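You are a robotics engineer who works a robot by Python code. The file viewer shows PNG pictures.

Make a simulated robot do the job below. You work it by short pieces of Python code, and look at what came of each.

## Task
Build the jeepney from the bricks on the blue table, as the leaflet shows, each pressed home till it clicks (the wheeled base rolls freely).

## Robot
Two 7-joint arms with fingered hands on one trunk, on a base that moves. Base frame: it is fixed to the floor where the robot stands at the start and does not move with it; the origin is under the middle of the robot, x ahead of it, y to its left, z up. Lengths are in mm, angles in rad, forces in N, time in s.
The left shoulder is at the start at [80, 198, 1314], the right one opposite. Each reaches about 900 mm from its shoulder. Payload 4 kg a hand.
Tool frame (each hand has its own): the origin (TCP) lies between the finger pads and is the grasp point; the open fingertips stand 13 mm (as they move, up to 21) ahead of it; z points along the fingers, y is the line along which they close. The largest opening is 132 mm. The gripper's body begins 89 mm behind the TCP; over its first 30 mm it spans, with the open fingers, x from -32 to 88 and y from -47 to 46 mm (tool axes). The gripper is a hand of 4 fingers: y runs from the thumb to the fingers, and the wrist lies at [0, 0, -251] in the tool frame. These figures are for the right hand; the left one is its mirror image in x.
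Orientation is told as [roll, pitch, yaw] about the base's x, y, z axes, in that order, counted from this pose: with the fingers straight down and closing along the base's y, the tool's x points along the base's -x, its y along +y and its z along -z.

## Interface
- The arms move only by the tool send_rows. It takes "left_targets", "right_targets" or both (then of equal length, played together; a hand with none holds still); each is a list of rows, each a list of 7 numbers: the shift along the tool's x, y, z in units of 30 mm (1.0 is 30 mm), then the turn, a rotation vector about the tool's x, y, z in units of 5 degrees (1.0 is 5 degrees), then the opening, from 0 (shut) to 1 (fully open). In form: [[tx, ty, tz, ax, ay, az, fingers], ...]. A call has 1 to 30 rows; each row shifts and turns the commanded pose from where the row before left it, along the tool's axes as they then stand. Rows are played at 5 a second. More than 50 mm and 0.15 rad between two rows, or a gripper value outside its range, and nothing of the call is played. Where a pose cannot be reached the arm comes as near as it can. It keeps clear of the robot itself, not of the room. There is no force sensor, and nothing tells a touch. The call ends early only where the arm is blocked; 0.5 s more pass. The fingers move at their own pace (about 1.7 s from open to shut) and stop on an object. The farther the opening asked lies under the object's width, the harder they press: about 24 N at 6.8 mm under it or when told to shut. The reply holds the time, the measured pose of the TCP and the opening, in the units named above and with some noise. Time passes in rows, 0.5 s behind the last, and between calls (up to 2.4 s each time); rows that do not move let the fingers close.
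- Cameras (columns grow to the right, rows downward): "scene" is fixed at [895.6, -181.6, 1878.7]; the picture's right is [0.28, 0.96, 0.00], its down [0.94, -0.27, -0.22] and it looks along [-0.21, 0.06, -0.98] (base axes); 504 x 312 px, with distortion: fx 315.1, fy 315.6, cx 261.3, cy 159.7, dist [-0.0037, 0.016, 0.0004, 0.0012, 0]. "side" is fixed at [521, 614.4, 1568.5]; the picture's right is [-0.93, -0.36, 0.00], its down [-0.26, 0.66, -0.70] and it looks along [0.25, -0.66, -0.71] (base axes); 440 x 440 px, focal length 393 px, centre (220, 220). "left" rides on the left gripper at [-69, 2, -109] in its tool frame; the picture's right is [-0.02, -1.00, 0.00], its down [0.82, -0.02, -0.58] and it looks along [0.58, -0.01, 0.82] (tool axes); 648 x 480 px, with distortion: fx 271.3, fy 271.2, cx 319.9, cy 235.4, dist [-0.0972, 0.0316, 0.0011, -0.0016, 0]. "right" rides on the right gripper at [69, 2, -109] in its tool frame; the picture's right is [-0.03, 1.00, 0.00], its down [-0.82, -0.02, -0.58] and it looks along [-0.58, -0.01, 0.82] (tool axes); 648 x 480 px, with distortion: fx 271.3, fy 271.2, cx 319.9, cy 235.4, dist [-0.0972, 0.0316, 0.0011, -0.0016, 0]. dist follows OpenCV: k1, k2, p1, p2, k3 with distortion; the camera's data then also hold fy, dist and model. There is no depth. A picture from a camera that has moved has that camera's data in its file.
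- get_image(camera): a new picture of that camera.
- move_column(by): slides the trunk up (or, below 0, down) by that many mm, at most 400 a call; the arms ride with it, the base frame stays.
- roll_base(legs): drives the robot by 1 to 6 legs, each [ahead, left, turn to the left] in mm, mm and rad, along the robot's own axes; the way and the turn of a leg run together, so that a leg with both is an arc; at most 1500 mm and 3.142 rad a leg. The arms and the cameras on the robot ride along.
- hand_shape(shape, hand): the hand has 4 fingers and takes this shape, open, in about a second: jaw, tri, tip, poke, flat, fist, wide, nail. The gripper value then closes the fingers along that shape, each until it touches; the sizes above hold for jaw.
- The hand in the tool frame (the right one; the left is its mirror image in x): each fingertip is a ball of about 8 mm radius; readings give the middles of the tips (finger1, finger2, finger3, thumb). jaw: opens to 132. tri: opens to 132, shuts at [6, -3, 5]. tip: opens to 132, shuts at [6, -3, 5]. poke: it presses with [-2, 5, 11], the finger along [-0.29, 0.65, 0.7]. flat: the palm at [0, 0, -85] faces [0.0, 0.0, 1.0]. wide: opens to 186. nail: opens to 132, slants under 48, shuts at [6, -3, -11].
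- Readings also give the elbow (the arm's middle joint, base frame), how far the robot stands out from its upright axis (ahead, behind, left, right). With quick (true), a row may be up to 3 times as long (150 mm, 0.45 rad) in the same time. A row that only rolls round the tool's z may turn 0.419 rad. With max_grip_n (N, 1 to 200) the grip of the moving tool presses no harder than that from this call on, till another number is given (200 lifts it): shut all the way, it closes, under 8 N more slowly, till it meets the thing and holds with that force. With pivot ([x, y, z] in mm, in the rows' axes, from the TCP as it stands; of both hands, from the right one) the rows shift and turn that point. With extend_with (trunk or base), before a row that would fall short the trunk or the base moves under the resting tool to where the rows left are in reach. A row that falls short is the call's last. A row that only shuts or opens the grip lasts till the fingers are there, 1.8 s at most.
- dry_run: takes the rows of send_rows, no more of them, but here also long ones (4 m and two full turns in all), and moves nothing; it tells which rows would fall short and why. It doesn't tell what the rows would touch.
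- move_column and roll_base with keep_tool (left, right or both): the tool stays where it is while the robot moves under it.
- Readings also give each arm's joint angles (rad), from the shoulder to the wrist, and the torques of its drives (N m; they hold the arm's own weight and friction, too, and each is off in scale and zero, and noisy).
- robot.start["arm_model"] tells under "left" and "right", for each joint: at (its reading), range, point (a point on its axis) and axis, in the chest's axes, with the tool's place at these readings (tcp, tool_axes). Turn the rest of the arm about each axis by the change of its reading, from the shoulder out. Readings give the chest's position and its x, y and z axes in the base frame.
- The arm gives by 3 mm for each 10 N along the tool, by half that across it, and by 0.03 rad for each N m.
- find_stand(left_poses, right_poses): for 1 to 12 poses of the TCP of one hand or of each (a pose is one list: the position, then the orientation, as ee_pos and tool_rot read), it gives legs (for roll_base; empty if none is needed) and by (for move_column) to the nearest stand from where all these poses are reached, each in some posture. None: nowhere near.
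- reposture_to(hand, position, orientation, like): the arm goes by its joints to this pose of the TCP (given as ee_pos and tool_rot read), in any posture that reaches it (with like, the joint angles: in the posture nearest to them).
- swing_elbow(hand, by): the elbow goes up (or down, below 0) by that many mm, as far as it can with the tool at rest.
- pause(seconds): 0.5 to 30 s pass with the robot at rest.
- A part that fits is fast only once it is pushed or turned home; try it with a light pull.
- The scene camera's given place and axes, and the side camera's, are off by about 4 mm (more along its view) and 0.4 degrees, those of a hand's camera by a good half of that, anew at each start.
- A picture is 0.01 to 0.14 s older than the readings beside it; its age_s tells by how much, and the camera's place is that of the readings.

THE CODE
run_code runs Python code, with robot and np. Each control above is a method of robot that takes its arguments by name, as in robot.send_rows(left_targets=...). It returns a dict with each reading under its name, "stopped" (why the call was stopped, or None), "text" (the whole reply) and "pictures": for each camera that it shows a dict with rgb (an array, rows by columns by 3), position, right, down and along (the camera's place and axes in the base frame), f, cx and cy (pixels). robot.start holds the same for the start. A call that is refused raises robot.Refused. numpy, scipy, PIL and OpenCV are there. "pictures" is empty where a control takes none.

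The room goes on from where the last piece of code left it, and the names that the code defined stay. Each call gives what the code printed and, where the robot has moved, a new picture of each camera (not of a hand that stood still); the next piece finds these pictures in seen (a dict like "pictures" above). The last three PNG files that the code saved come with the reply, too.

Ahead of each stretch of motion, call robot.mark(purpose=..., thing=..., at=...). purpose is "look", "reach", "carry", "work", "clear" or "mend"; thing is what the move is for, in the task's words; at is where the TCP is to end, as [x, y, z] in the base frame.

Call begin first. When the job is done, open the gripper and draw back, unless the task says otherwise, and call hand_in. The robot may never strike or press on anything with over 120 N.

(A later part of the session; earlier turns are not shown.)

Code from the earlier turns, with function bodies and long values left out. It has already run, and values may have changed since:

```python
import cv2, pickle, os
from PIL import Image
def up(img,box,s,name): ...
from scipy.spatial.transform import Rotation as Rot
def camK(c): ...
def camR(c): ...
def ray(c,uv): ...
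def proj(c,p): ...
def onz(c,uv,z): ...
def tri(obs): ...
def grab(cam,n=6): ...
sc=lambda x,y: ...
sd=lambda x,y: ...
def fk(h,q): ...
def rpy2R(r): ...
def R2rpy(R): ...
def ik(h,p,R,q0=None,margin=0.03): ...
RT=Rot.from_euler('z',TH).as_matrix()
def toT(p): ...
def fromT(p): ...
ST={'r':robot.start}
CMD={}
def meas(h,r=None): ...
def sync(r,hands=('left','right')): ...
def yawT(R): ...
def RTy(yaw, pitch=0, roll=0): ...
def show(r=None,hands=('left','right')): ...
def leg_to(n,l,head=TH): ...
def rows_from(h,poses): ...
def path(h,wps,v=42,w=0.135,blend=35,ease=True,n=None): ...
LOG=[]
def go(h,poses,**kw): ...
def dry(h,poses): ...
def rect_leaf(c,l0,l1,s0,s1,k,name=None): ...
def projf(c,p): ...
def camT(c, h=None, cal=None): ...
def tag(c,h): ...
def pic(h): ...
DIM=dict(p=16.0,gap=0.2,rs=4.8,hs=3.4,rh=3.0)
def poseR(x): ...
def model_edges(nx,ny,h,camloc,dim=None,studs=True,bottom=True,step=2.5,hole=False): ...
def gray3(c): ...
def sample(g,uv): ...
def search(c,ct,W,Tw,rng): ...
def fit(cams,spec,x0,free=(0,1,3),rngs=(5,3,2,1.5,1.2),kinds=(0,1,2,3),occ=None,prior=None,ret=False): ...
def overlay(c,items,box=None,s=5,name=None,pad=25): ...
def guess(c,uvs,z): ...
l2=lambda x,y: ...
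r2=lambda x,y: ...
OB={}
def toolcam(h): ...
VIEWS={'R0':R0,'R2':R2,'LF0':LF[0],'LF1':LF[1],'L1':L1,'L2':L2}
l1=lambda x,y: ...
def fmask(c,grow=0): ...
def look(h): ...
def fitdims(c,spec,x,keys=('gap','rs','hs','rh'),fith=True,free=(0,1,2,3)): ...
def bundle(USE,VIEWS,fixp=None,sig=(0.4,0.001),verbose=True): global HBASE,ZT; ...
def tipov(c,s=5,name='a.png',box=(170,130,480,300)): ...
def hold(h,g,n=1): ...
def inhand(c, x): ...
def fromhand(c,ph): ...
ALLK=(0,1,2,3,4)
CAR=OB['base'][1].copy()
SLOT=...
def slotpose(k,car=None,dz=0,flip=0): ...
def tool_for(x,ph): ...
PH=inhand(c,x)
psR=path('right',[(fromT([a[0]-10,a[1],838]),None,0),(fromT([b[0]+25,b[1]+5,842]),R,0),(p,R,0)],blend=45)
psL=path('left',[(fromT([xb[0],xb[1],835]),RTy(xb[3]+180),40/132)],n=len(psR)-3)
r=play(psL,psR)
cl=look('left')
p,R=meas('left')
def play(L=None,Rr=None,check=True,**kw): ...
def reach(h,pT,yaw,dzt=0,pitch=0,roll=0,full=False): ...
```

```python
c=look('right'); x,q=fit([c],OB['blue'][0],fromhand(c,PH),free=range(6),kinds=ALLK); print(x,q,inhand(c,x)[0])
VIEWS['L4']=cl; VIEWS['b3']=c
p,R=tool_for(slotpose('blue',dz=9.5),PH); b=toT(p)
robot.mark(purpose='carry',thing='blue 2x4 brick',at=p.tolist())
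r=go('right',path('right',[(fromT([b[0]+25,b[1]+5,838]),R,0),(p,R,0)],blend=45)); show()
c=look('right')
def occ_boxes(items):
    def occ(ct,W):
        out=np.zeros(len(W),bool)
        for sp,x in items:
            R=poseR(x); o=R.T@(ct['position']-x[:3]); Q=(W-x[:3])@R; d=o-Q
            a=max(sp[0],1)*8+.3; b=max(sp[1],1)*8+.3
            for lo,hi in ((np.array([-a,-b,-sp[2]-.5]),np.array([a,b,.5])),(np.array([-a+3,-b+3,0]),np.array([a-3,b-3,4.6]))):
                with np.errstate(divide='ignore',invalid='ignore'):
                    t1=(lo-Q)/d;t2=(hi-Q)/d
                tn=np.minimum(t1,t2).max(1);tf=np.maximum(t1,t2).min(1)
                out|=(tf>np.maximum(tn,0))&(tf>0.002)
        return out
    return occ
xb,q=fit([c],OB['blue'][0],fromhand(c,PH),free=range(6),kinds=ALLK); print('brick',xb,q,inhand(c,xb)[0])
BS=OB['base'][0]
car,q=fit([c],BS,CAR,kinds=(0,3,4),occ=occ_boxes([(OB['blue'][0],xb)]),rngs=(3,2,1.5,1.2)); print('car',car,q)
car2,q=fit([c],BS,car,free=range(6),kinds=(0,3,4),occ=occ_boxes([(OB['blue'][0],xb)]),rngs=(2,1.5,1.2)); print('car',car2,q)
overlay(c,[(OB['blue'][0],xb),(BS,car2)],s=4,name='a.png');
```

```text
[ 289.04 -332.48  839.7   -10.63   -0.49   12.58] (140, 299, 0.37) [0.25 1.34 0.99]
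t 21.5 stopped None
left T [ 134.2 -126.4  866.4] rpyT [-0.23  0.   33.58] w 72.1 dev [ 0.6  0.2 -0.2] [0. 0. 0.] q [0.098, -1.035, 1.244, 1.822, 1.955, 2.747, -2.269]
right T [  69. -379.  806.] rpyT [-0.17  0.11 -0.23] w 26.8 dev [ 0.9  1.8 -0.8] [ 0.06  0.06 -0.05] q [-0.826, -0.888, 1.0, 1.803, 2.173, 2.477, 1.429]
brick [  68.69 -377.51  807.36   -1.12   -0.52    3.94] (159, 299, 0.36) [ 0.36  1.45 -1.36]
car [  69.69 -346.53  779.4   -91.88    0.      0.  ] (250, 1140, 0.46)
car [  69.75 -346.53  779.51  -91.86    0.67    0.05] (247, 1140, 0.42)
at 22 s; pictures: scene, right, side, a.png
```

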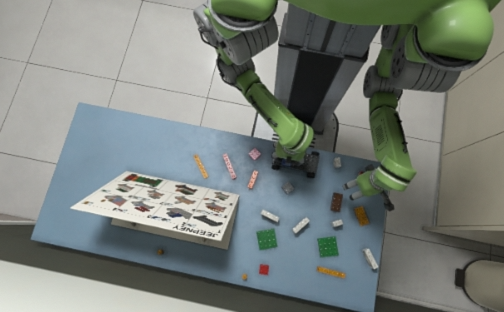

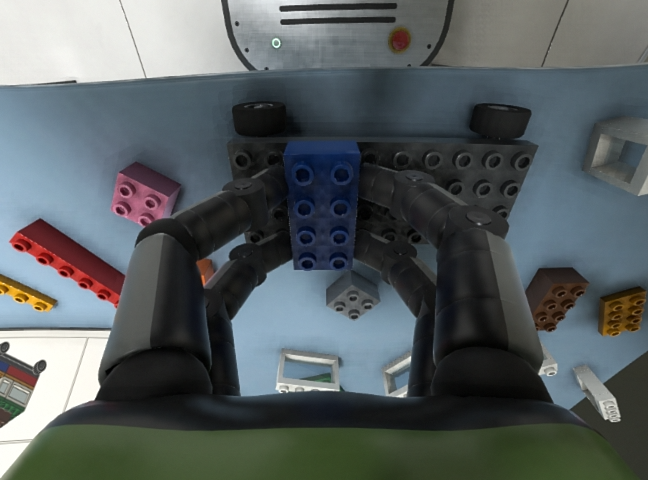

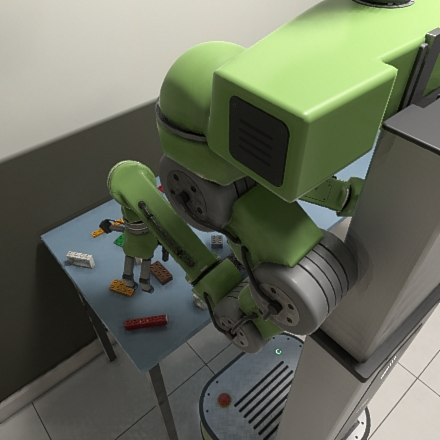

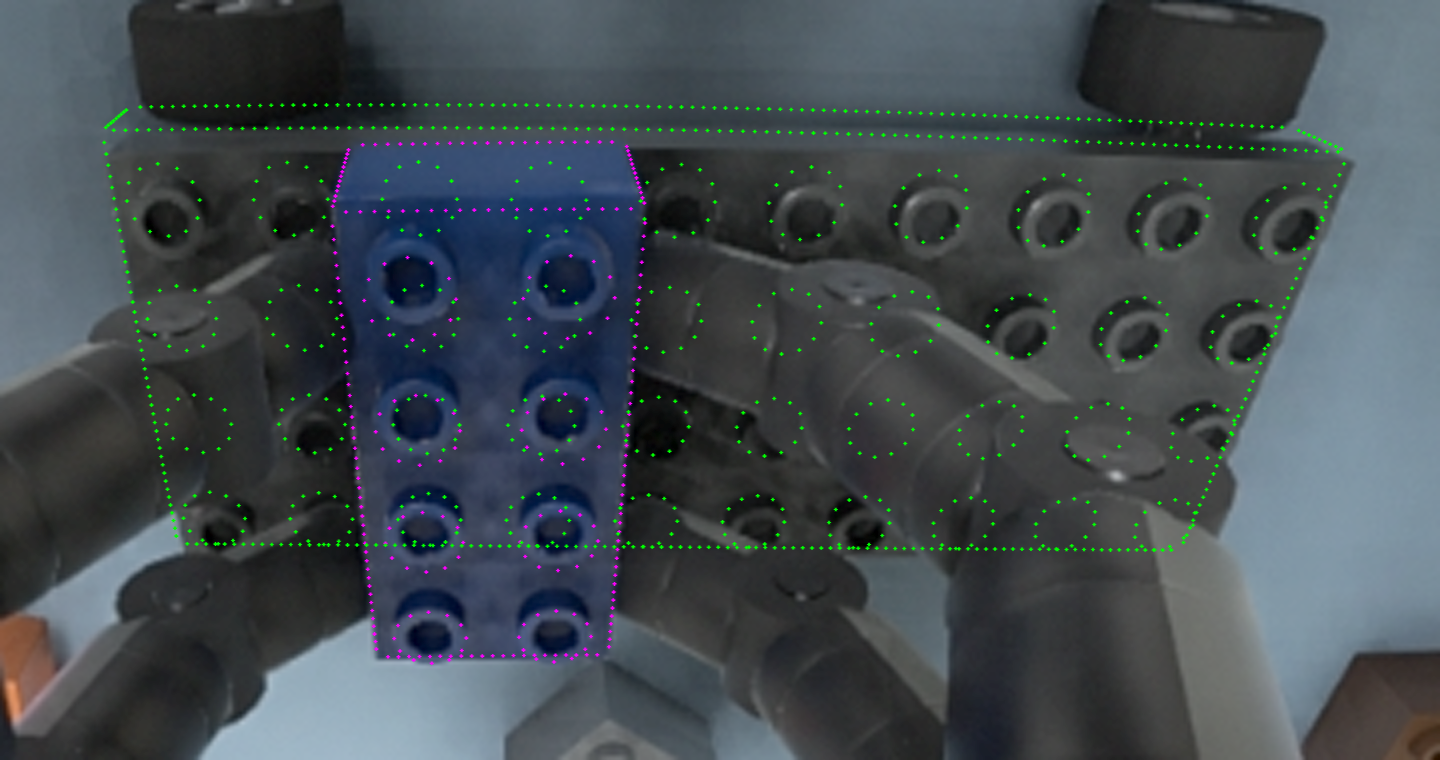

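```python
tc=toolcam('right')
def onx(uv,x):
    v=ray(tc,uv); return tc['position']+v*((x-tc['position'][0])/v[:,0])[:,None]
print(onx([(527,229),(503,186),(508,224),(445,181),(478,217),(412,179),(133,192),(204,187),(239,185)],27))
_me=model_edges
def model_edges(nx,ny,h,camloc,dim=None,studs=True,bottom=True,step=2.0,hole=False):
    D=dim or DIM
    Pm,Tm,Km=_me(nx,ny,h,camloc,dim=D,studs=False,bottom=bottom,step=step)
    cen=np.array([(0,0)] if nx==0 else [((i-(nx-1)/2)*D['p'],(j-(ny-1)/2)*D['p']) for i in range(nx) for j in range(ny)],float)
    P=[Pm];T=[Tm];K=[Km]
    a=np.linspace(0,2*np.pi,14,endpoint=False); u=np.c_[np.cos(a),np.sin(a),0*a]; t=np.c_[-np.sin(a),np.cos(a),0*a]
    for cx,cy in cen:
        o=np.array([cx,cy,0]); P+=[o+u*D['rs']+[0,0,D['hs']],o+u*D['rh']+[0,0,D['hs']]];T+=[t,t];K+=[np.full(14,3),np.full(14,4)]
        d=camloc-o
        if np.hypot(d[0],d[1])/d[2]>0.3:
            b=np.arctan2(d[1],d[0])+np.linspace(-.9,.9,5); P.append(o+D['rs']*np.c_[np.cos(b),np.sin(b),0*b]);T.append(np.c_[-np.sin(b),np.cos(b),0*b]);K.append(np.full(5,5))
    P,T,K=np.vstack(P),np.vstack(T),np.concatenate(K)
    # edge points hidden behind the brick's own studs
    hid=np.zeros(len(P),bool); d=camloc-P
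    for zz in (2.0,D['hs']):
        Q=P+d*((zz-P[:,2])/d[:,2])[:,None]
        hid|=(K==0)&(np.linalg.norm(Q[:,None,:2]-cen[None],axis=2).min(1)<D['rs']+.3)
    return P[~hid],T[~hid],K[~hid]
ALLK=(0,1,2,3,4,5)
def grads(c):
    if 'J' not in c:
        g=gray3(c); gx=np.gradient(g,axis=1);gy=np.gradient(g,axis=0); c['J']=np.stack([(gx*gx).sum(-1),(gx*gy).sum(-1),(gy*gy).sum(-1)],-1)
    return c['J']
def coarse(c,spec,x0,kinds=ALLK,occ=None,span=(4,4,0,2),stp=(.5,.5,1,.5)):
    ct=camT(c); x=np.array(list(x0)+[0]*(6-len(x0)),float); R=poseR(x); J=grads(c)
    Pm,Tm,Km=model_edges(*spec,R.T@(ct['position']-x[:3])); m=np.isin(Km,kinds); Pm,Tm=Pm[m],Tm[m]
    W=Pm@R.T+x[:3]; uv=projf(ct,W); ok=(uv[:,0]>8)&(uv[:,0]<640)&(uv[:,1]>8)&(uv[:,1]<470)
    if occ is not None: ok&=~occ(ct,W)
    if c.get('mask') is not None: ok&=~c['mask'][np.clip(uv[:,1].round().astype(int),0,479),np.clip(uv[:,0].round().astype(int),0,647)]
    Pm,Tm,W,uv=Pm[ok],Tm[ok],W[ok],uv[ok]
    t=projf(ct,W+.1*Tm@R.T)-uv; t/=np.linalg.norm(t,axis=1,keepdims=True); n=np.c_[-t[:,1],t[:,0]]
    Jc=[]
    for k in range(4):
        y=x.copy();y[k]+=1; Jc.append(projf(ct,Pm@poseR(y).T+y[:3])-uv)
    G=np.stack(np.meshgrid(*[np.arange(-s,s+1e-6,d) for s,d in zip(span,stp)],indexing='ij'),-1).reshape(-1,4)
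    sc=[]
    for i in range(0,len(G),2000):
        U=(uv[None]+np.tensordot(G[i:i+2000],np.array(Jc),1)).astype(np.float32)
        S=cv2.remap(J,U[...,0],U[...,1],cv2.INTER_LINEAR)
        e=S[...,0]*n[:,0]**2+2*S[...,1]*n[:,0]*n[:,1]+S[...,2]*n[:,1]**2; e2=S[...,0]+S[...,2]-e
        sc.append((np.sqrt(np.sqrt(np.maximum(e,0)+1))-0.5*np.sqrt(np.sqrt(np.maximum(e2,0)+1))).mean(1))
    sc=np.concatenate(sc); x[:4]+=G[np.argmax(sc)]; return x
def locate(c,spec,x0,free=(0,1,3),kinds=ALLK,occ=None,span=None,prior=None):
    span=span or (4,4,2 if 2 in free else 0,2)
    x=coarse(c,spec,x0,kinds,occ,span)
    if prior: x[[k for k in prior if k>3]]=np.array(list(x0)+[0]*(6-len(x0)))[[k for k in prior if k>3]]
    return fit([c],spec,x,free=free,kinds=kinds,occ=occ,rngs=(1.25,1.0,1.0,1.0),prior=prior)
```

```text
[[ 27.    59.77 -48.48]
 [ 27.    68.86 -20.31]
 [ 27.    55.62 -45.76]
 [ 27.    48.37 -15.65]
 [ 27.    48.45 -41.69]
 [ 27.    36.24 -13.56]
 [ 27.   -70.51 -17.94]
 [ 27.   -42.77 -16.1 ]
 [ 27.   -29.38 -15.46]]
at 22 s; pictures: none, as the robot has not moved
```

```python
def fmask(c,grow=0,skiptip=False,squeeze=0):
    h=c['hand']; tc=toolcam(h); m=np.zeros((480,648),np.uint8); m[385:]=1
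    tips=c.get('tips') or robot.start[h+'_fingertips']
    for t,sy in zip(tips,(1,1,-1,-1)):
        t=np.array(t,float); t[1]+=sy*squeeze; yt=t[1]*sy; bx=np.sign(t[0]+(1e-3))*18 if c.get('shape','jaw')=='jaw' else None
        if bx is None: bx=(18 if h=='right' else -18)*(1 if (t is not None and tips.index(next(u for u in tips if abs(u[0]-t[0])<1e-9 and abs(u[2]-t[2])<1e-9)) in (0,3)) else -1)
        j=np.array([t[0]+(bx-t[0])*.22,sy*np.interp(yt,[0,26,37,74],[13,35,46,70]),t[2]-20]); k=np.array([t[0]+(bx-t[0])*.55,sy*np.interp(yt,[0,26,37,74],[36,48,55,60]),-44]); b=np.array([bx,sy*36,-85.])
        for p,q,r0,r1 in ((t,j,8.3,9),(j,j,12,12),(j,k,10,11),(k,k,14,14),(k,b,12,13))[1 if skiptip else 0:]:
            for u in np.linspace(0,1,10):
                x=p+(q-p)*u; r=r0+(r1-r0)*u+grow
                d=x-tc['position']; d/=np.linalg.norm(d); e1=np.cross(d,[0,1,0.01]);e1/=np.linalg.norm(e1);e2=np.cross(d,e1)
                a=np.linspace(0,6.283,16)[:,None]; cv2.fillConvexPoly(m,projf(tc,x+r*(np.cos(a)*e1+np.sin(a)*e2)).round().astype(np.int32),1)
    return m>0
def masked(c,**k):
    gray3(c);grads(c); d=dict(c); d['mask']=fmask(c,**k); return d
cH=masked(c,skiptip=True,squeeze=3); cB=masked(c,grow=1.5,squeeze=3)
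Image.fromarray(np.where(cB['mask'][...,None],c['rgb']//2+np.array([60,0,0],np.uint8),c['rgb'])).resize((1296,960)).save('b.png')
xb,q=locate(cH,OB['blue'][0],fromhand(c,PH),free=(0,1,2,3)); print('brick',xb,q,inhand(c,xb)[0])
xb6,q=fit([cH],OB['blue'][0],xb,free=range(6),kinds=ALLK,rngs=(1,1,1)); print('brick',xb6,q,inhand(c,xb6)[0])
oc=occ_boxes([(OB['blue'][0],xb)])
car,q=locate(cB,BS,CAR,free=(0,1,2,3),kinds=(0,3,4,5),occ=oc); print('car',car,q)
car2,q=fit([cB],BS,car,free=range(6),kinds=(0,3,4,5),occ=oc,rngs=(1,1,1)); print('car',car2,q)
overlay(c,[(OB['blue'][0],xb),(BS,car)],s=4,name='a.png');
```

```text
brick [  68.25 -377.53  806.37   -1.01    0.06    0.06] (368, 390, 0.23) [ 0.8   1.43 -0.38]
brick [  68.26 -377.53  806.36   -1.04   -0.08    0.04] (368, 390, 0.23) [ 0.79  1.43 -0.36]
car [  71.58 -345.88  780.47  -91.25    0.      0.  ] (420, 1514, 0.17)
car [  71.58 -345.89  780.46  -91.24   -0.02    0.02] (420, 1514, 0.17)
at 22 s; pictures: b.png, a.png
```

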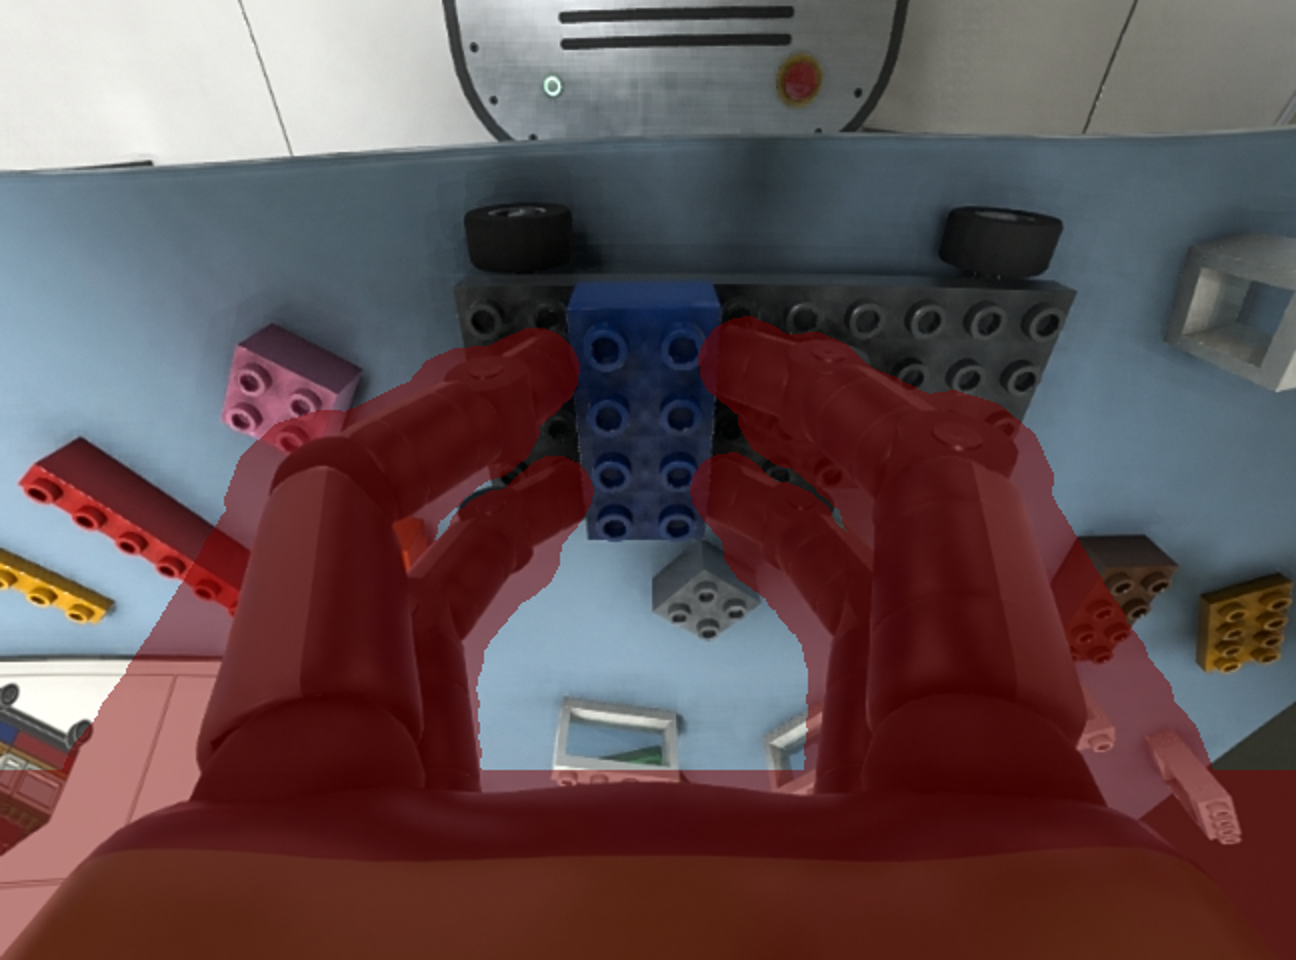

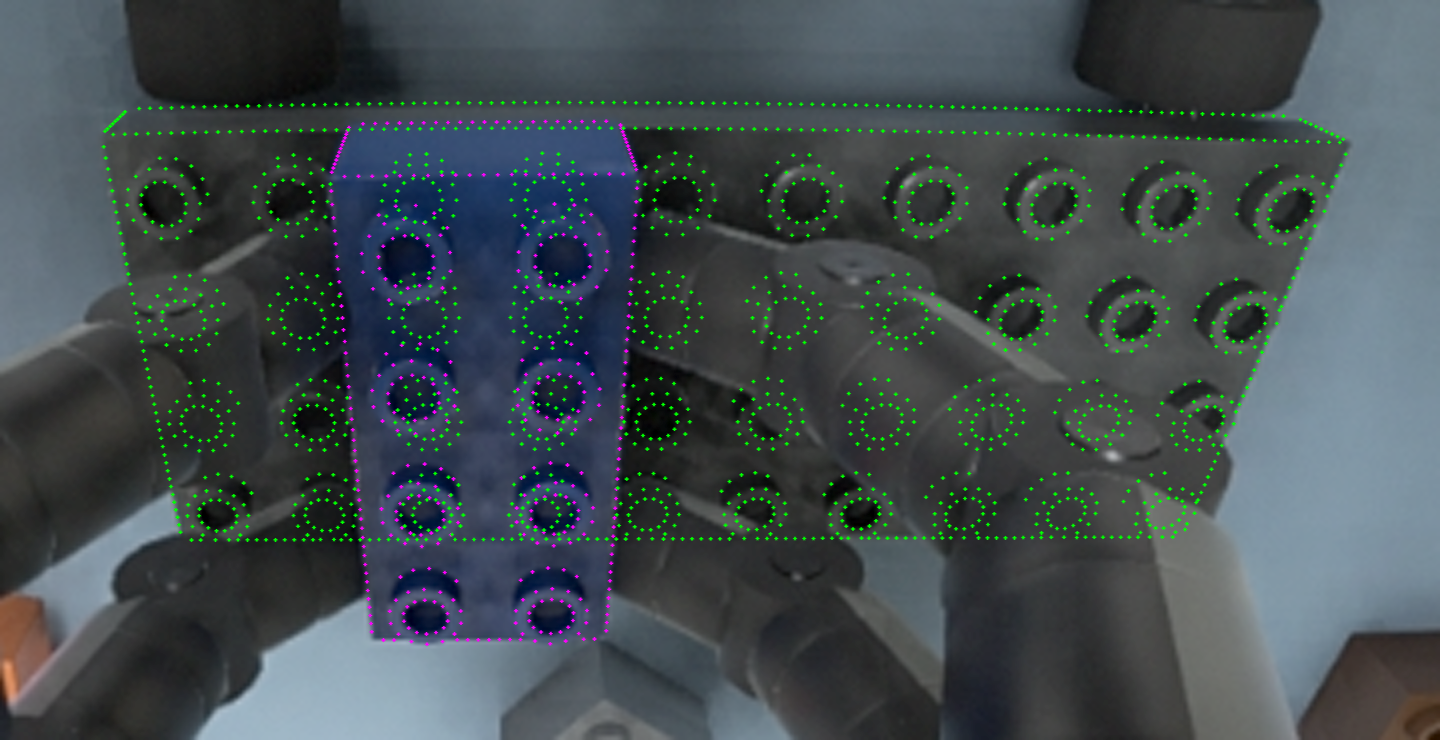

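```python
CAR=np.r_[car[:4],0,0]; HELD={'right':dict(k='blue',ph=inhand(c,xb),flip=0)}
PLACED=[]
def nudge(h,xb,xt,level=False):
    """tool command that takes the held brick from xb to xt"""
    p,R,g=CMD[h]; dR=poseR(xt)@poseR(xb).T if level else Rot.from_euler('z',np.radians((xt[3]-xb[3]+180)%360-180)).as_matrix()
    pm=toT(meas(h)[0]); d=xt[:3]+dR@(pm-xb[:3])-pm
    return p+RT@d, RT@dR@RT.T@R
def fitcar(c,occ_items=(),x0=None,free=(0,1,2,3),span=(3,4,1,1.5),use_base=True):
    cB=c; ct=camT(c); x=np.array(CAR if x0 is None else x0,float)
    parts=[(BS,np.zeros(3),np.eye(3),'base')] if use_base else []
    for k in PLACED:
        sp,a,b,hh,y=SLOT[k]; parts.append((sp,np.array([a,b,hh],float),Rot.from_euler('z',np.radians(y)).as_matrix(),k))
    cl=poseR(x).T@(ct['position']-x[:3]); P=[];T=[];K=[]
    for sp,o,R,k in parts:
        Pm,Tm,Km=model_edges(*sp,R.T@(cl-o)); m=np.isin(Km,(0,3,4,5) if k=='base' else ALLK)
        Pm=Pm[m]@R.T+o; Tm=Tm[m]@R.T; Km=Km[m]; W=Pm@poseR(x).T+x[:3]
        others=[(SLOT[j][0],slotpose(j,x)) for j in PLACED if j!=k]+list(occ_items)
        v=~occ_boxes(others)(ct,W) if others else np.ones(len(W),bool)
        P.append(Pm[v]);T.append(Tm[v]);K.append(Km[v])
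    E=(np.vstack(P),np.vstack(T),np.concatenate(K))
    global model_edges
    return E
def with_edges(E,fn):
    global model_edges
    old=model_edges; model_edges=lambda *a,**k:E
    try: return fn()
    finally: model_edges=old
```

```text
Traceback (most recent call last):
  File "code24", line 22
SyntaxError: name 'model_edges' is used prior to global declaration
at 22 s; pictures: none, as the robot has not moved
```

```python
CAR=np.r_[car[:4],0,0]; HELD={'right':dict(k='blue',ph=inhand(c,xb),flip=0)}
PLACED=[]
def nudge(h,xb,xt,level=False):
    p,R,g=CMD[h]; dR=poseR(xt)@poseR(xb).T if level else Rot.from_euler('z',np.radians((xt[3]-xb[3]+180)%360-180)).as_matrix()
    pm=toT(meas(h)[0]); d=xt[:3]+dR@(pm-xb[:3])-pm
    return p+RT@d, RT@dR@RT.T@R
def car_edges(c,x,occ_items=(),use_base=True):
    ct=camT(c)
    parts=[(BS,np.zeros(3),np.eye(3),'base')] if use_base else []
    for k in PLACED:
        sp,a,b,hh,y=SLOT[k]; parts.append((sp,np.array([a,b,hh],float),Rot.from_euler('z',np.radians(y)).as_matrix(),k))
    cl=poseR(x).T@(ct['position']-x[:3]); P=[];T=[];K=[]
    for sp,o,R,k in parts:
        Pm,Tm,Km=model_edges(*sp,R.T@(cl-o)); m=np.isin(Km,(0,3,4,5) if k=='base' else ALLK)
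        Pm=Pm[m]@R.T+o; Tm=Tm[m]@R.T; Km=Km[m]; W=Pm@poseR(x).T+x[:3]
        others=[(SLOT[j][0],slotpose(j,x)) for j in PLACED if j!=k]+list(occ_items)
        v=~occ_boxes(others)(ct,W) if others else np.ones(len(W),bool)
        P.append(Pm[v]);T.append(Tm[v]);K.append(Km[v])
    return np.vstack(P),np.vstack(T),np.concatenate(K)
def with_edges(E,fn):
    global model_edges
    old=model_edges; model_edges=lambda *a,**k:E
    try: return fn()
    finally: model_edges=old
def fitcar(c,occ_items=(),x0=None,free=(0,1,2,3),span=(3,4,1,1.5)):
    x=np.array(CAR if x0 is None else x0,float)
    E=car_edges(c,x,occ_items); x=with_edges(E,lambda:coarse(c,BS,x,span=span))
    E=car_edges(c,x,occ_items); x,q=with_edges(E,lambda:fit([c],BS,x,free=free,kinds=ALLK,rngs=(1.25,1,1,1)))
    return x,q,E
def draw(c,sets,s=4,name='a.png',box=None,pad=20,dots=True):
    ct=camT(c); U=[projf(ct,W) for W in sets]; A=np.vstack(U)
    box=box or (max(0,int(A[:,0].min())-pad),max(0,int(A[:,1].min())-pad),min(648,int(A[:,0].max())+pad),min(400,int(A[:,1].max())+pad))
    s=min(s,1500/(box[2]-box[0]),1100/(box[3]-box[1]))
    im=cv2.resize(c['rgb'][box[1]:box[3],box[0]:box[2]],None,fx=s,fy=s,interpolation=cv2.INTER_CUBIC); im=(255*(im/255.)**0.7).astype(np.uint8)
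    for k,u in enumerate(U):
        if k and c.get('mask') is not None: u=u[~c['mask'][np.clip(u[:,1].round().astype(int),0,479),np.clip(u[:,0].round().astype(int),0,647)]]
        for p in ((u-box[:2]+.5)*s-.5) if dots else []: cv2.circle(im,(int(round(p[0]*4)),int(round(p[1]*4))),4,[(255,0,255),(0,255,0),(0,255,255),(255,255,0)][k%4],-1,cv2.LINE_AA,2)
    Image.fromarray(im).save(name)
def wpts(c,sp,x):
    R=poseR(x); return model_edges(*sp,R.T@(camT(c)['position']-x[:3]))[0]@R.T+x[:3]
def check(h,name='a.png',span=(3,3,2,2),cspan=(3,4,1,1.5),x0=None,free=(0,1,2,3),six=True,upd=True):
    """pose of the held brick and of the car in one picture; offsets in the car's axes"""
    global CAR
    H=HELD[h]; sp=SLOT[H['k']][0]; c=pic(h); c['shape']=ST['r'][h+'_shape']
    cH=masked(c,skiptip=True,squeeze=2); cB=masked(c,grow=1.5,squeeze=2)
    xb,q=locate(cH,sp,fromhand(c,H['ph']) if x0 is None else x0,free=free,span=span if sp[0] else span[:3]+(0,))
    if six: xb,q=fit([cH],sp,xb,free=range(6) if sp[0] else (0,1,2,4,5),kinds=ALLK,rngs=(1,1,1),prior={4:.3,5:.3})
    car,qc,E=fitcar(cB,[(sp,xb)],span=cspan)
    if upd: CAR=car; H['ph']=inhand(c,xb)
    xt=slotpose(H['k'],car,flip=H['flip']); d=poseR(car).T@(xb[:3]-xt[:3])
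    print('brick',xb,q,'in hand',inhand(c,xb)[0]); print('car',car[:4],qc)
    print('OFF car-x %.2f car-y %.2f up %.2f yaw %.2f'%(*d,(xb[3]-xt[3]+180)%360-180))
    if name: draw(cB,[wpts(c,sp,xb),E[0]@poseR(car).T+car[:3]],name=name)
    H['c']=c; H['xb']=xb
    return xb
robot.mark(purpose='carry',thing='blue 2x4 brick',at=fromT([71.6,-379.3,804]).tolist())
p,R=nudge('right',xb,slotpose('blue',dz=5.0))
r=go('right',path('right',[(p,R,0)],n=1)); show(hands=['right'])
xb=check('right')
```

```text
t 22.2 stopped None
right T [  71.1 -379.1  806.1] rpyT [-0.17  0.11 -0.34] w 26.8 dev [0.3 2.  1. ] [0.06 0.06 0.08] q [-0.815, -0.885, 0.995, 1.801, 2.178, 2.47, 1.424]
brick [  68.34 -378.9   805.87   -1.13   -0.13    0.02] (364, 390, 0.23) in hand [2.72 0.22 0.24]
car [  69.83 -346.03  781.45  -91.33] (427, 1196, 0.18)
OFF car-x 0.90 car-y -0.73 up 5.21 yaw 0.20
at 22 s; pictures: scene, side, a.png
```

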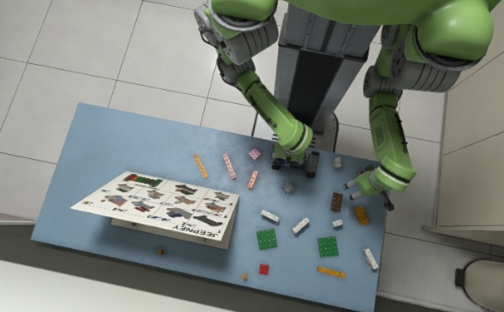

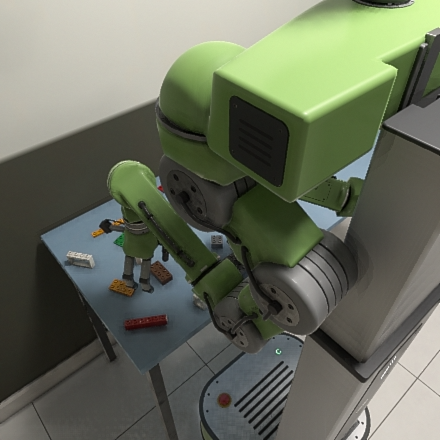

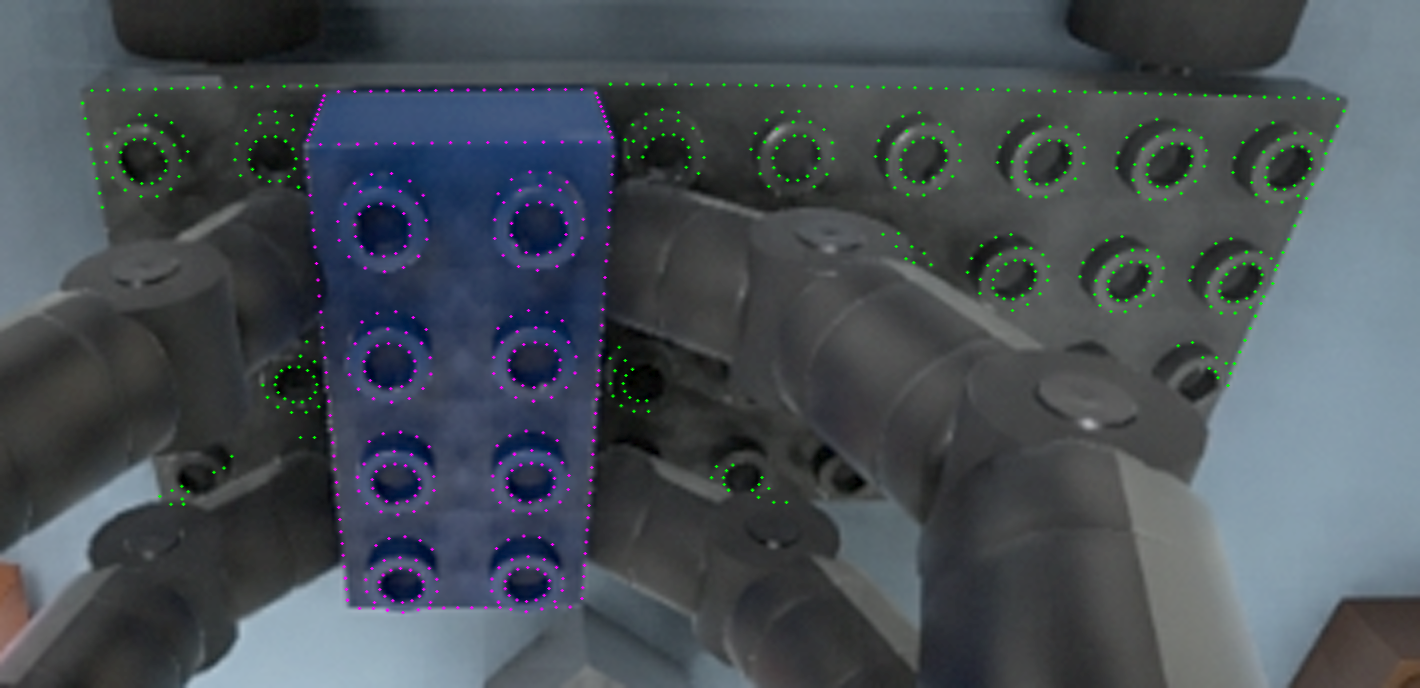

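```python
for cc in (VIEWS['b1'],VIEWS['b3'],c,HELD['right']['c']):
    print(cc['Rt'].T@(toT(cc['position'])-cc['tcp']), np.degrees(Rot.from_matrix((camR(cc)@RT@cc['Rt']).T@camR(toolcam('right'))).as_rotvec()),cc['age_s'])
cc=ST['r']['pictures']; print({k:v['position'] for k,v in cc.items()},HELD['right']['c']['position'])
print([robot.get_image(camera='right')['pictures']['right']['position'] for i in range(3)])
```

```text
[  68.69    1.75 -110.11] [ 0.15 -0.08 -0.12] 0.021
[  70.02    2.52 -108.65] [ 0.17  0.07 -0.11] 0.018
[  69.02    2.51 -109.07] [ 0.08 -0.05  0.01] 0.041
[  70.91    1.24 -108.46] [ 0.06 -0.04 -0.01] 0.021
{} [623.5   5.7 914.7]
[array([623.5,   5.7, 914.7]), array([623.5,   5.7, 914.7]), array([623.5,   5.7, 914.7])]
at 22 s; pictures: none, as the robot has not moved
```

```python
def pic(h):
    c=tag(robot.get_image(camera=h)['pictures'][h],h); tc=toolcam(h)
    u,_,vt=np.linalg.svd((camR(c)@RT).T@camR(tc)); c['Rt']=u@vt; c['tcp']=toT(c['position'])-c['Rt']@tc['position']
    c['w']=ST['r'][h+'_gripper_width']; c['tips']=ST['r'][h+'_fingertips']; c['t']=ST['r']['clock']; c['shape']=ST['r'][h+'_shape']; return c
c=pic('right'); HELD['right']['ph']=inhand(c,xb); print(HELD['right']['ph'][0])
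robot.mark(purpose='work',thing='blue 2x4 brick',at=fromT([71,-379,799]).tolist())
p,R=nudge('right',xb,slotpose('blue',dz=0)); p0=CMD['right'][0]
p1=p.copy(); p1[2]=p0[2]-0.8
r=go('right',[(p1,R,0),((p1+p)/2,R,0),(p,R,0)]); show(hands=['right']); print(r['right_joint torques'],LOG[-2][1]['right_joint torques'])
xb=check('right')
```

```text
[ 0.88  1.08 -0.25]
t 23.0 stopped None
right T [  73.1 -379.3  803.5] rpyT [ 0.06  0.11 -0.74] w 26.9 dev [1.6 1.  3.7] [ 0.29  0.05 -0.12] q [-0.812, -0.873, 0.983, 1.798, 2.185, 2.463, 1.436]
[-0.59, 0.96, 5.76, 4.66, 0.01, -0.16, 0.09] [-0.84, 2.07, 9.14, 7.05, 0.02, 0.13, 0.05]
brick [  70.88 -376.68  804.42   -1.44    0.12    0.22] (373, 390, 0.23) in hand [ 0.86  0.97 -0.59]
car [  71.61 -344.68  781.91  -91.31] (464, 1224, 0.19)
OFF car-x 0.01 car-y -0.01 up 3.31 yaw -0.13
at 23 s; pictures: scene, side, a.png
```

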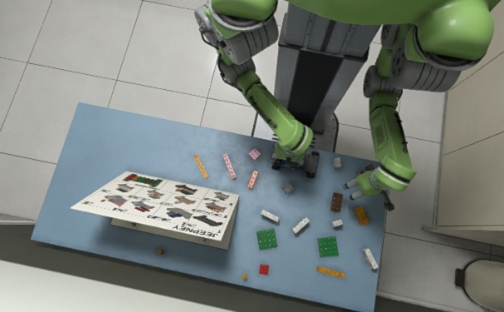

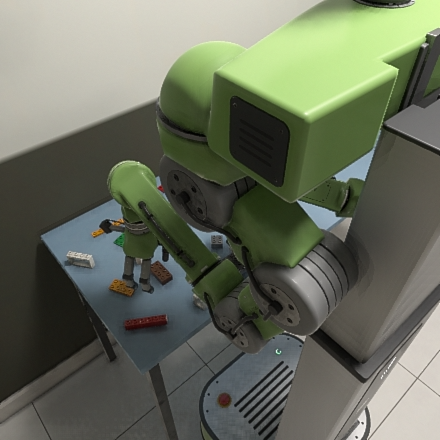

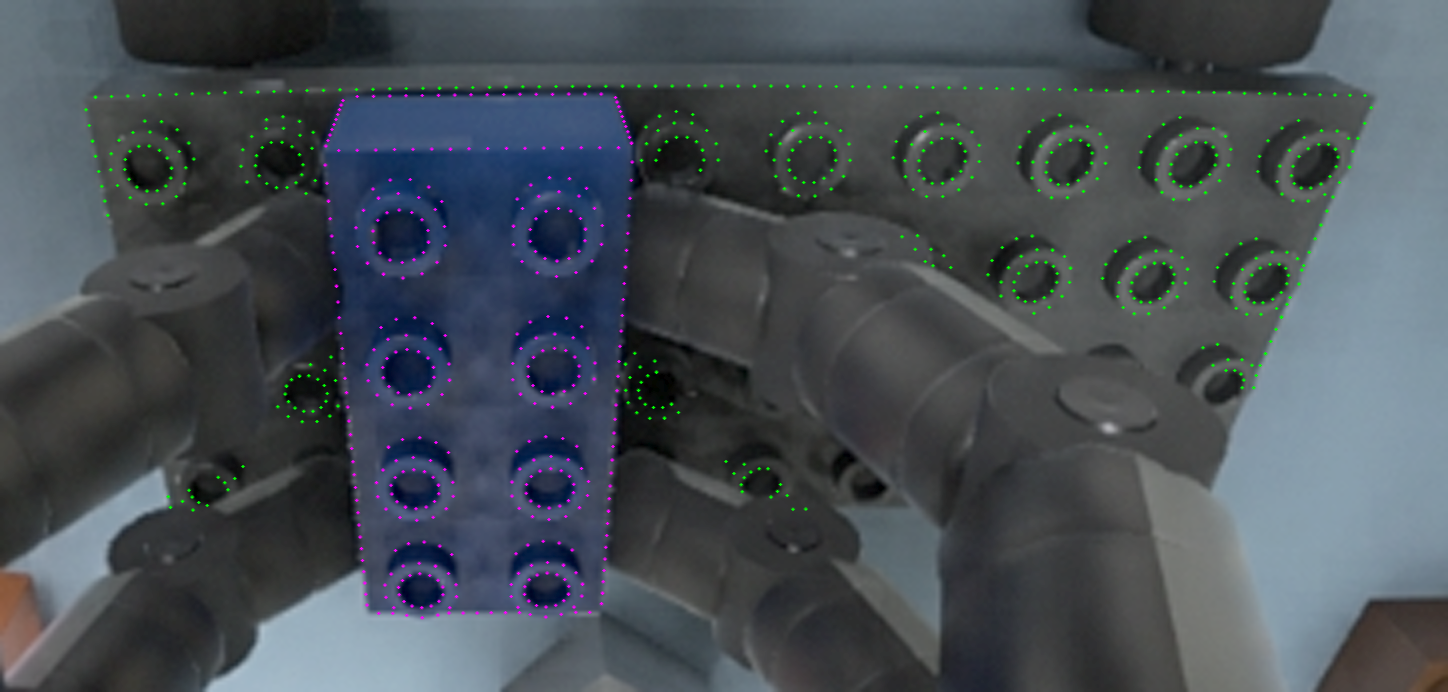

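```python
def down(h,d,n=3,g=None,**kw):
    p,R,g0=CMD[h]; g=g0 if g is None else g
    return go(h,[(p-[0,0,d*(i+1)/n],R,g) for i in range(n)],**kw)
r=down('right',6); show(hands=['right']); print(r['right_joint torques'])
xb=check('right',span=(3,3,3,2))
```

```text
t 24.0 stopped None
right T [  73.  -377.9  801. ] rpyT [ 0.06 -0.11 -0.69] w 27.5 dev [1.5 2.4 7.2] [ 0.28 -0.18 -0.06] q [-0.812, -0.864, 0.97, 1.801, 2.194, 2.452, 1.445]
[-0.3, -1.2, 2.65, 1.29, -0.41, -0.49, 0.03]
brick [  71.13 -377.81  803.1    -1.39    0.79    0.34] (369, 390, 0.22) in hand [ 0.93  0.77 -1.33]
car [  71.77 -345.55  781.11  -91.21] (471, 1228, 0.17)
OFF car-x 0.27 car-y 0.04 up 2.78 yaw -0.18
at 24 s; pictures: scene, side, a.png
```

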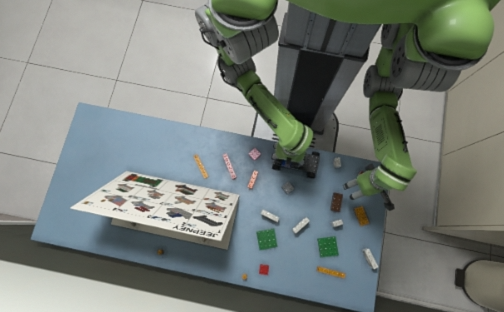

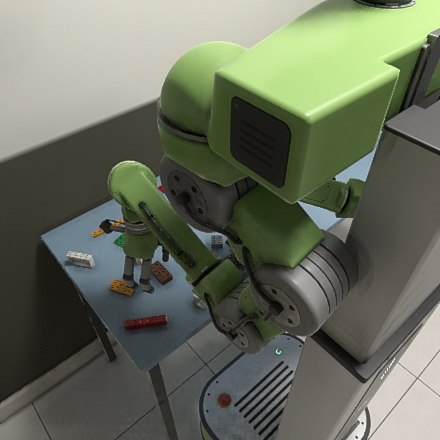

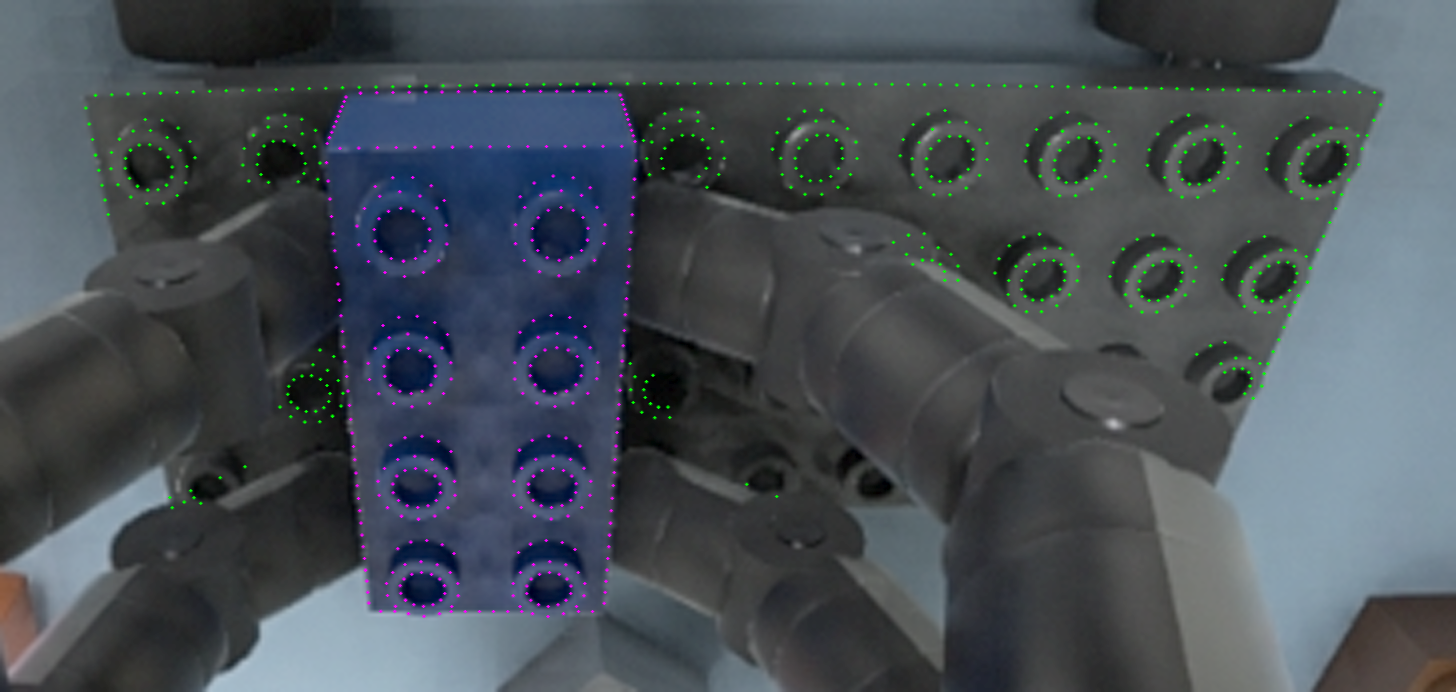

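```python
def force(h,r0,r=None):
    r=r or ST['r']; q=np.array(r[h+'_joint angles']); p,R,pts,axs=fk(h,q)
    Jz=np.cross(axs,(p-pts)/1000)[:,2]; dt=np.array(r[h+'_joint torques'])-np.array(r0[h+'_joint torques'])
    return round(float(-(Jz[1:4]@dt[1:4])/(Jz[1:4]@Jz[1:4])),1)
r0=LOG[-3][1]; print([force('right',r0,l[1]) for l in LOG[-3:]])
r=down('right',6); show(hands=['right']); print('F',force('right',r0))
xb=check('right',span=(3,3,3,2))
```

```text
[-0.0, 8.1, 17.9]
t 24.9 stopped None
right T [  73.2 -378.   798.7] rpyT [-0.06 -0.11 -0.69] w 27.8 dev [ 1.7  2.3 10.9] [ 0.17 -0.17 -0.06] q [-0.813, -0.857, 0.963, 1.798, 2.197, 2.449, 1.447]
F 29.4
brick [  71.65 -376.72  801.78   -1.46    0.61    0.41] (367, 390, 0.21) in hand [ 0.95  0.99 -1.48]
car [  72.42 -344.6   781.35  -91.38] (444, 1211, 0.16)
OFF car-x 0.13 car-y -0.00 up 1.23 yaw -0.08
at 25 s; pictures: scene, side, a.png
```

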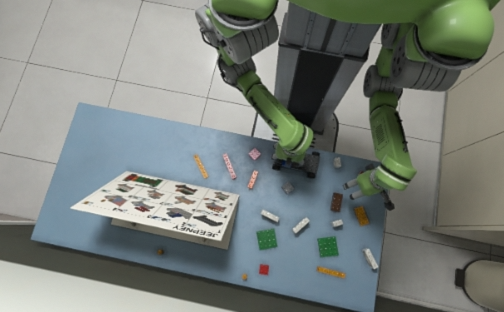

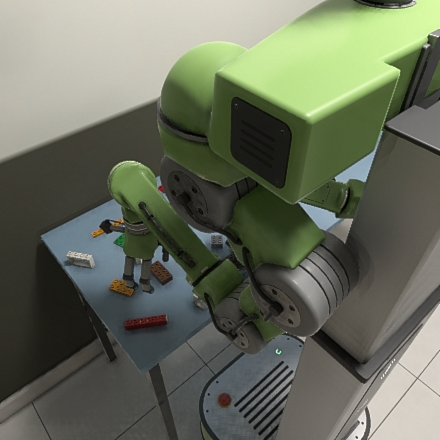

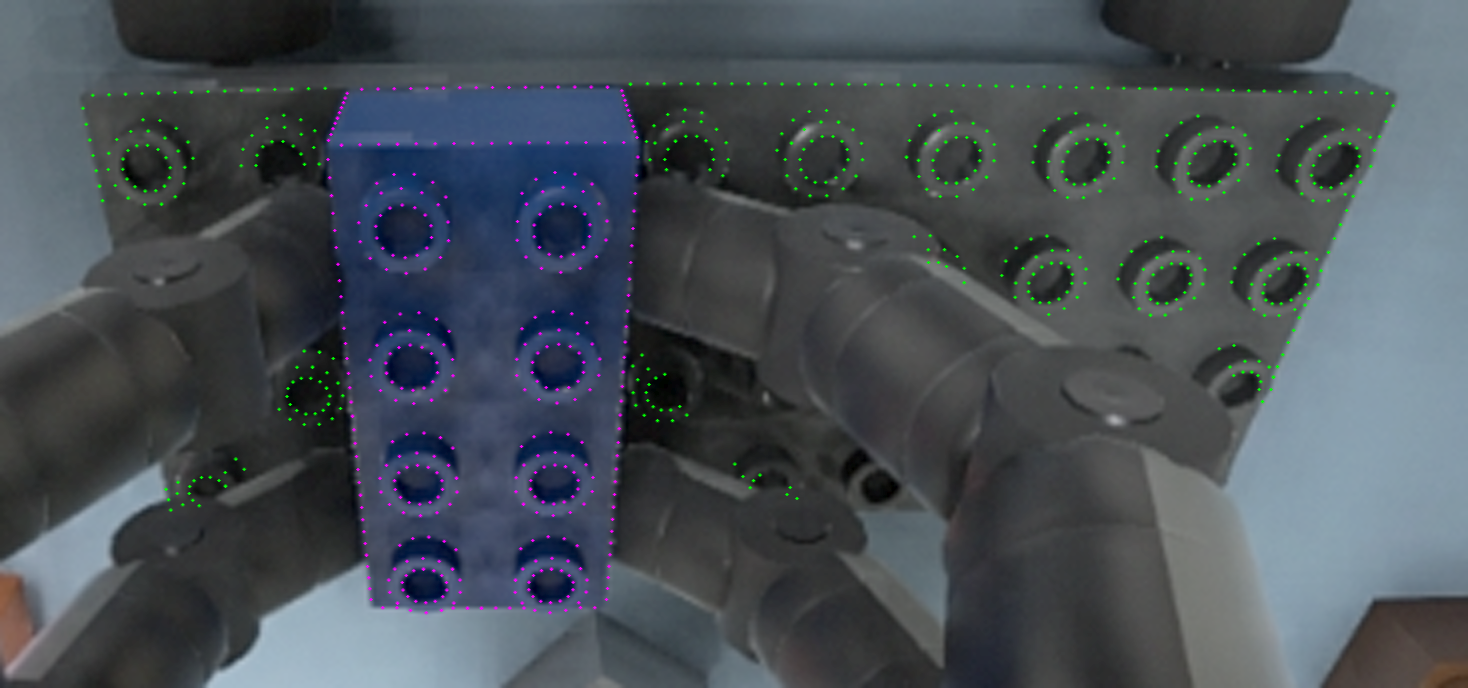

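```python
r=down('right',5); show(hands=['right']); print('F',force('right',r0))
xb=check('right',span=(3,3,3,2))
```

```text
t 26.0 stopped None
right T [  72.5 -375.1  799.9] rpyT [-0.11 -0.06 -0.74] w 29.0 dev [ 1.1  5.2 17.1] [ 0.11 -0.12 -0.12] q [-0.817, -0.85, 0.962, 1.792, 2.194, 2.45, 1.449]
F 37.3
brick [  70.35 -375.1   801.57   -1.43    0.19    0.6 ] (369, 390, 0.22) in hand [ 0.96  1.2  -1.74]
car [  71.07 -343.02  781.38  -91.35] (449, 1212, 0.17)
OFF car-x 0.08 car-y 0.03 up 0.99 yaw -0.09
at 26 s; pictures: scene, side, a.png
```

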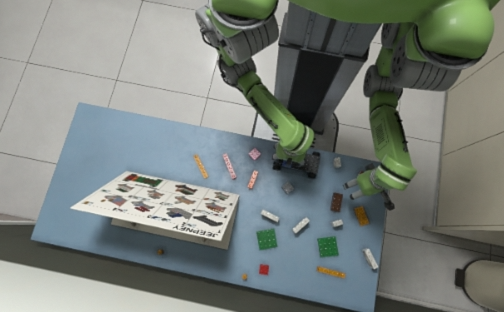

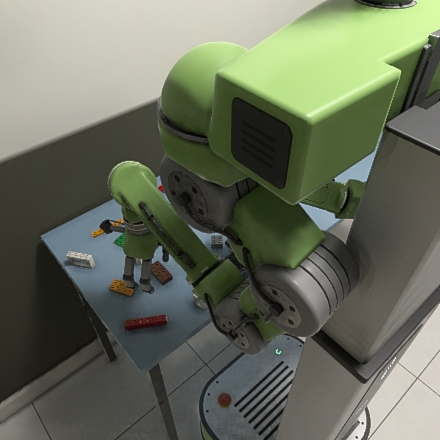

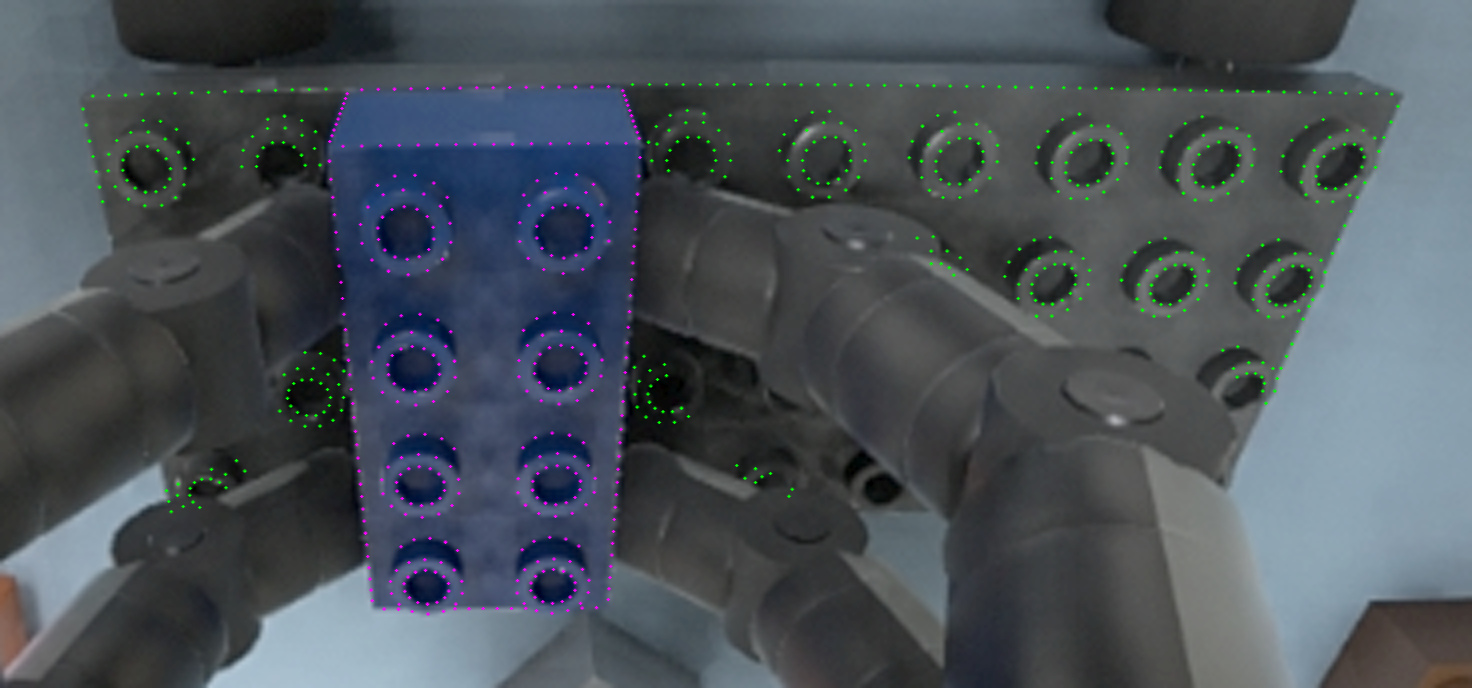

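```python
print(ST['r']['right_fingertips'],LOG[-2][1]['right_fingertips'])
r=down('right',5); show(hands=['right']); print('F',force('right',r0),r['right_fingertips'],r['chest position'])
xb=check('right',span=(3,3,3,2))
cl=pic('left'); up(cl['rgb'],(330,180,560,380),5,'b.png')
```

```text
[[17.6, 21.1, 3.8], [-18.1, 21.0, 4.4], [-18.2, -20.1, 3.5], [19.2, -20.1, 4.0]] [[17.6, 21.1, 3.8], [-17.4, 20.4, 4.2], [-18.3, -20.4, 4.5], [19.2, -20.1, 4.0]]
t 26.8 stopped None
right T [  72.8 -376.4  798.8] rpyT [ 0.   -0.11 -0.74] w 29.9 dev [ 1.3  3.9 21. ] [ 0.23 -0.17 -0.12] q [-0.817, -0.845, 0.956, 1.792, 2.196, 2.449, 1.45]
F 46.6 [[17.6, 21.1, 3.8], [-18.1, 21.0, 4.4], [-18.2, -20.1, 3.5], [18.3, -19.9, 2.4]] [492.1, 114.7, 1257.9]
brick [  70.25 -374.06  801.61   -1.44   -0.15    0.53] (365, 390, 0.23) in hand [ 1.12  1.56 -2.21]
car [  71.09 -342.03  781.34  -91.37] (444, 1210, 0.19)
OFF car-x 0.04 car-y -0.07 up 1.07 yaw -0.07
at 27 s; pictures: scene, side, a.png, b.png
```

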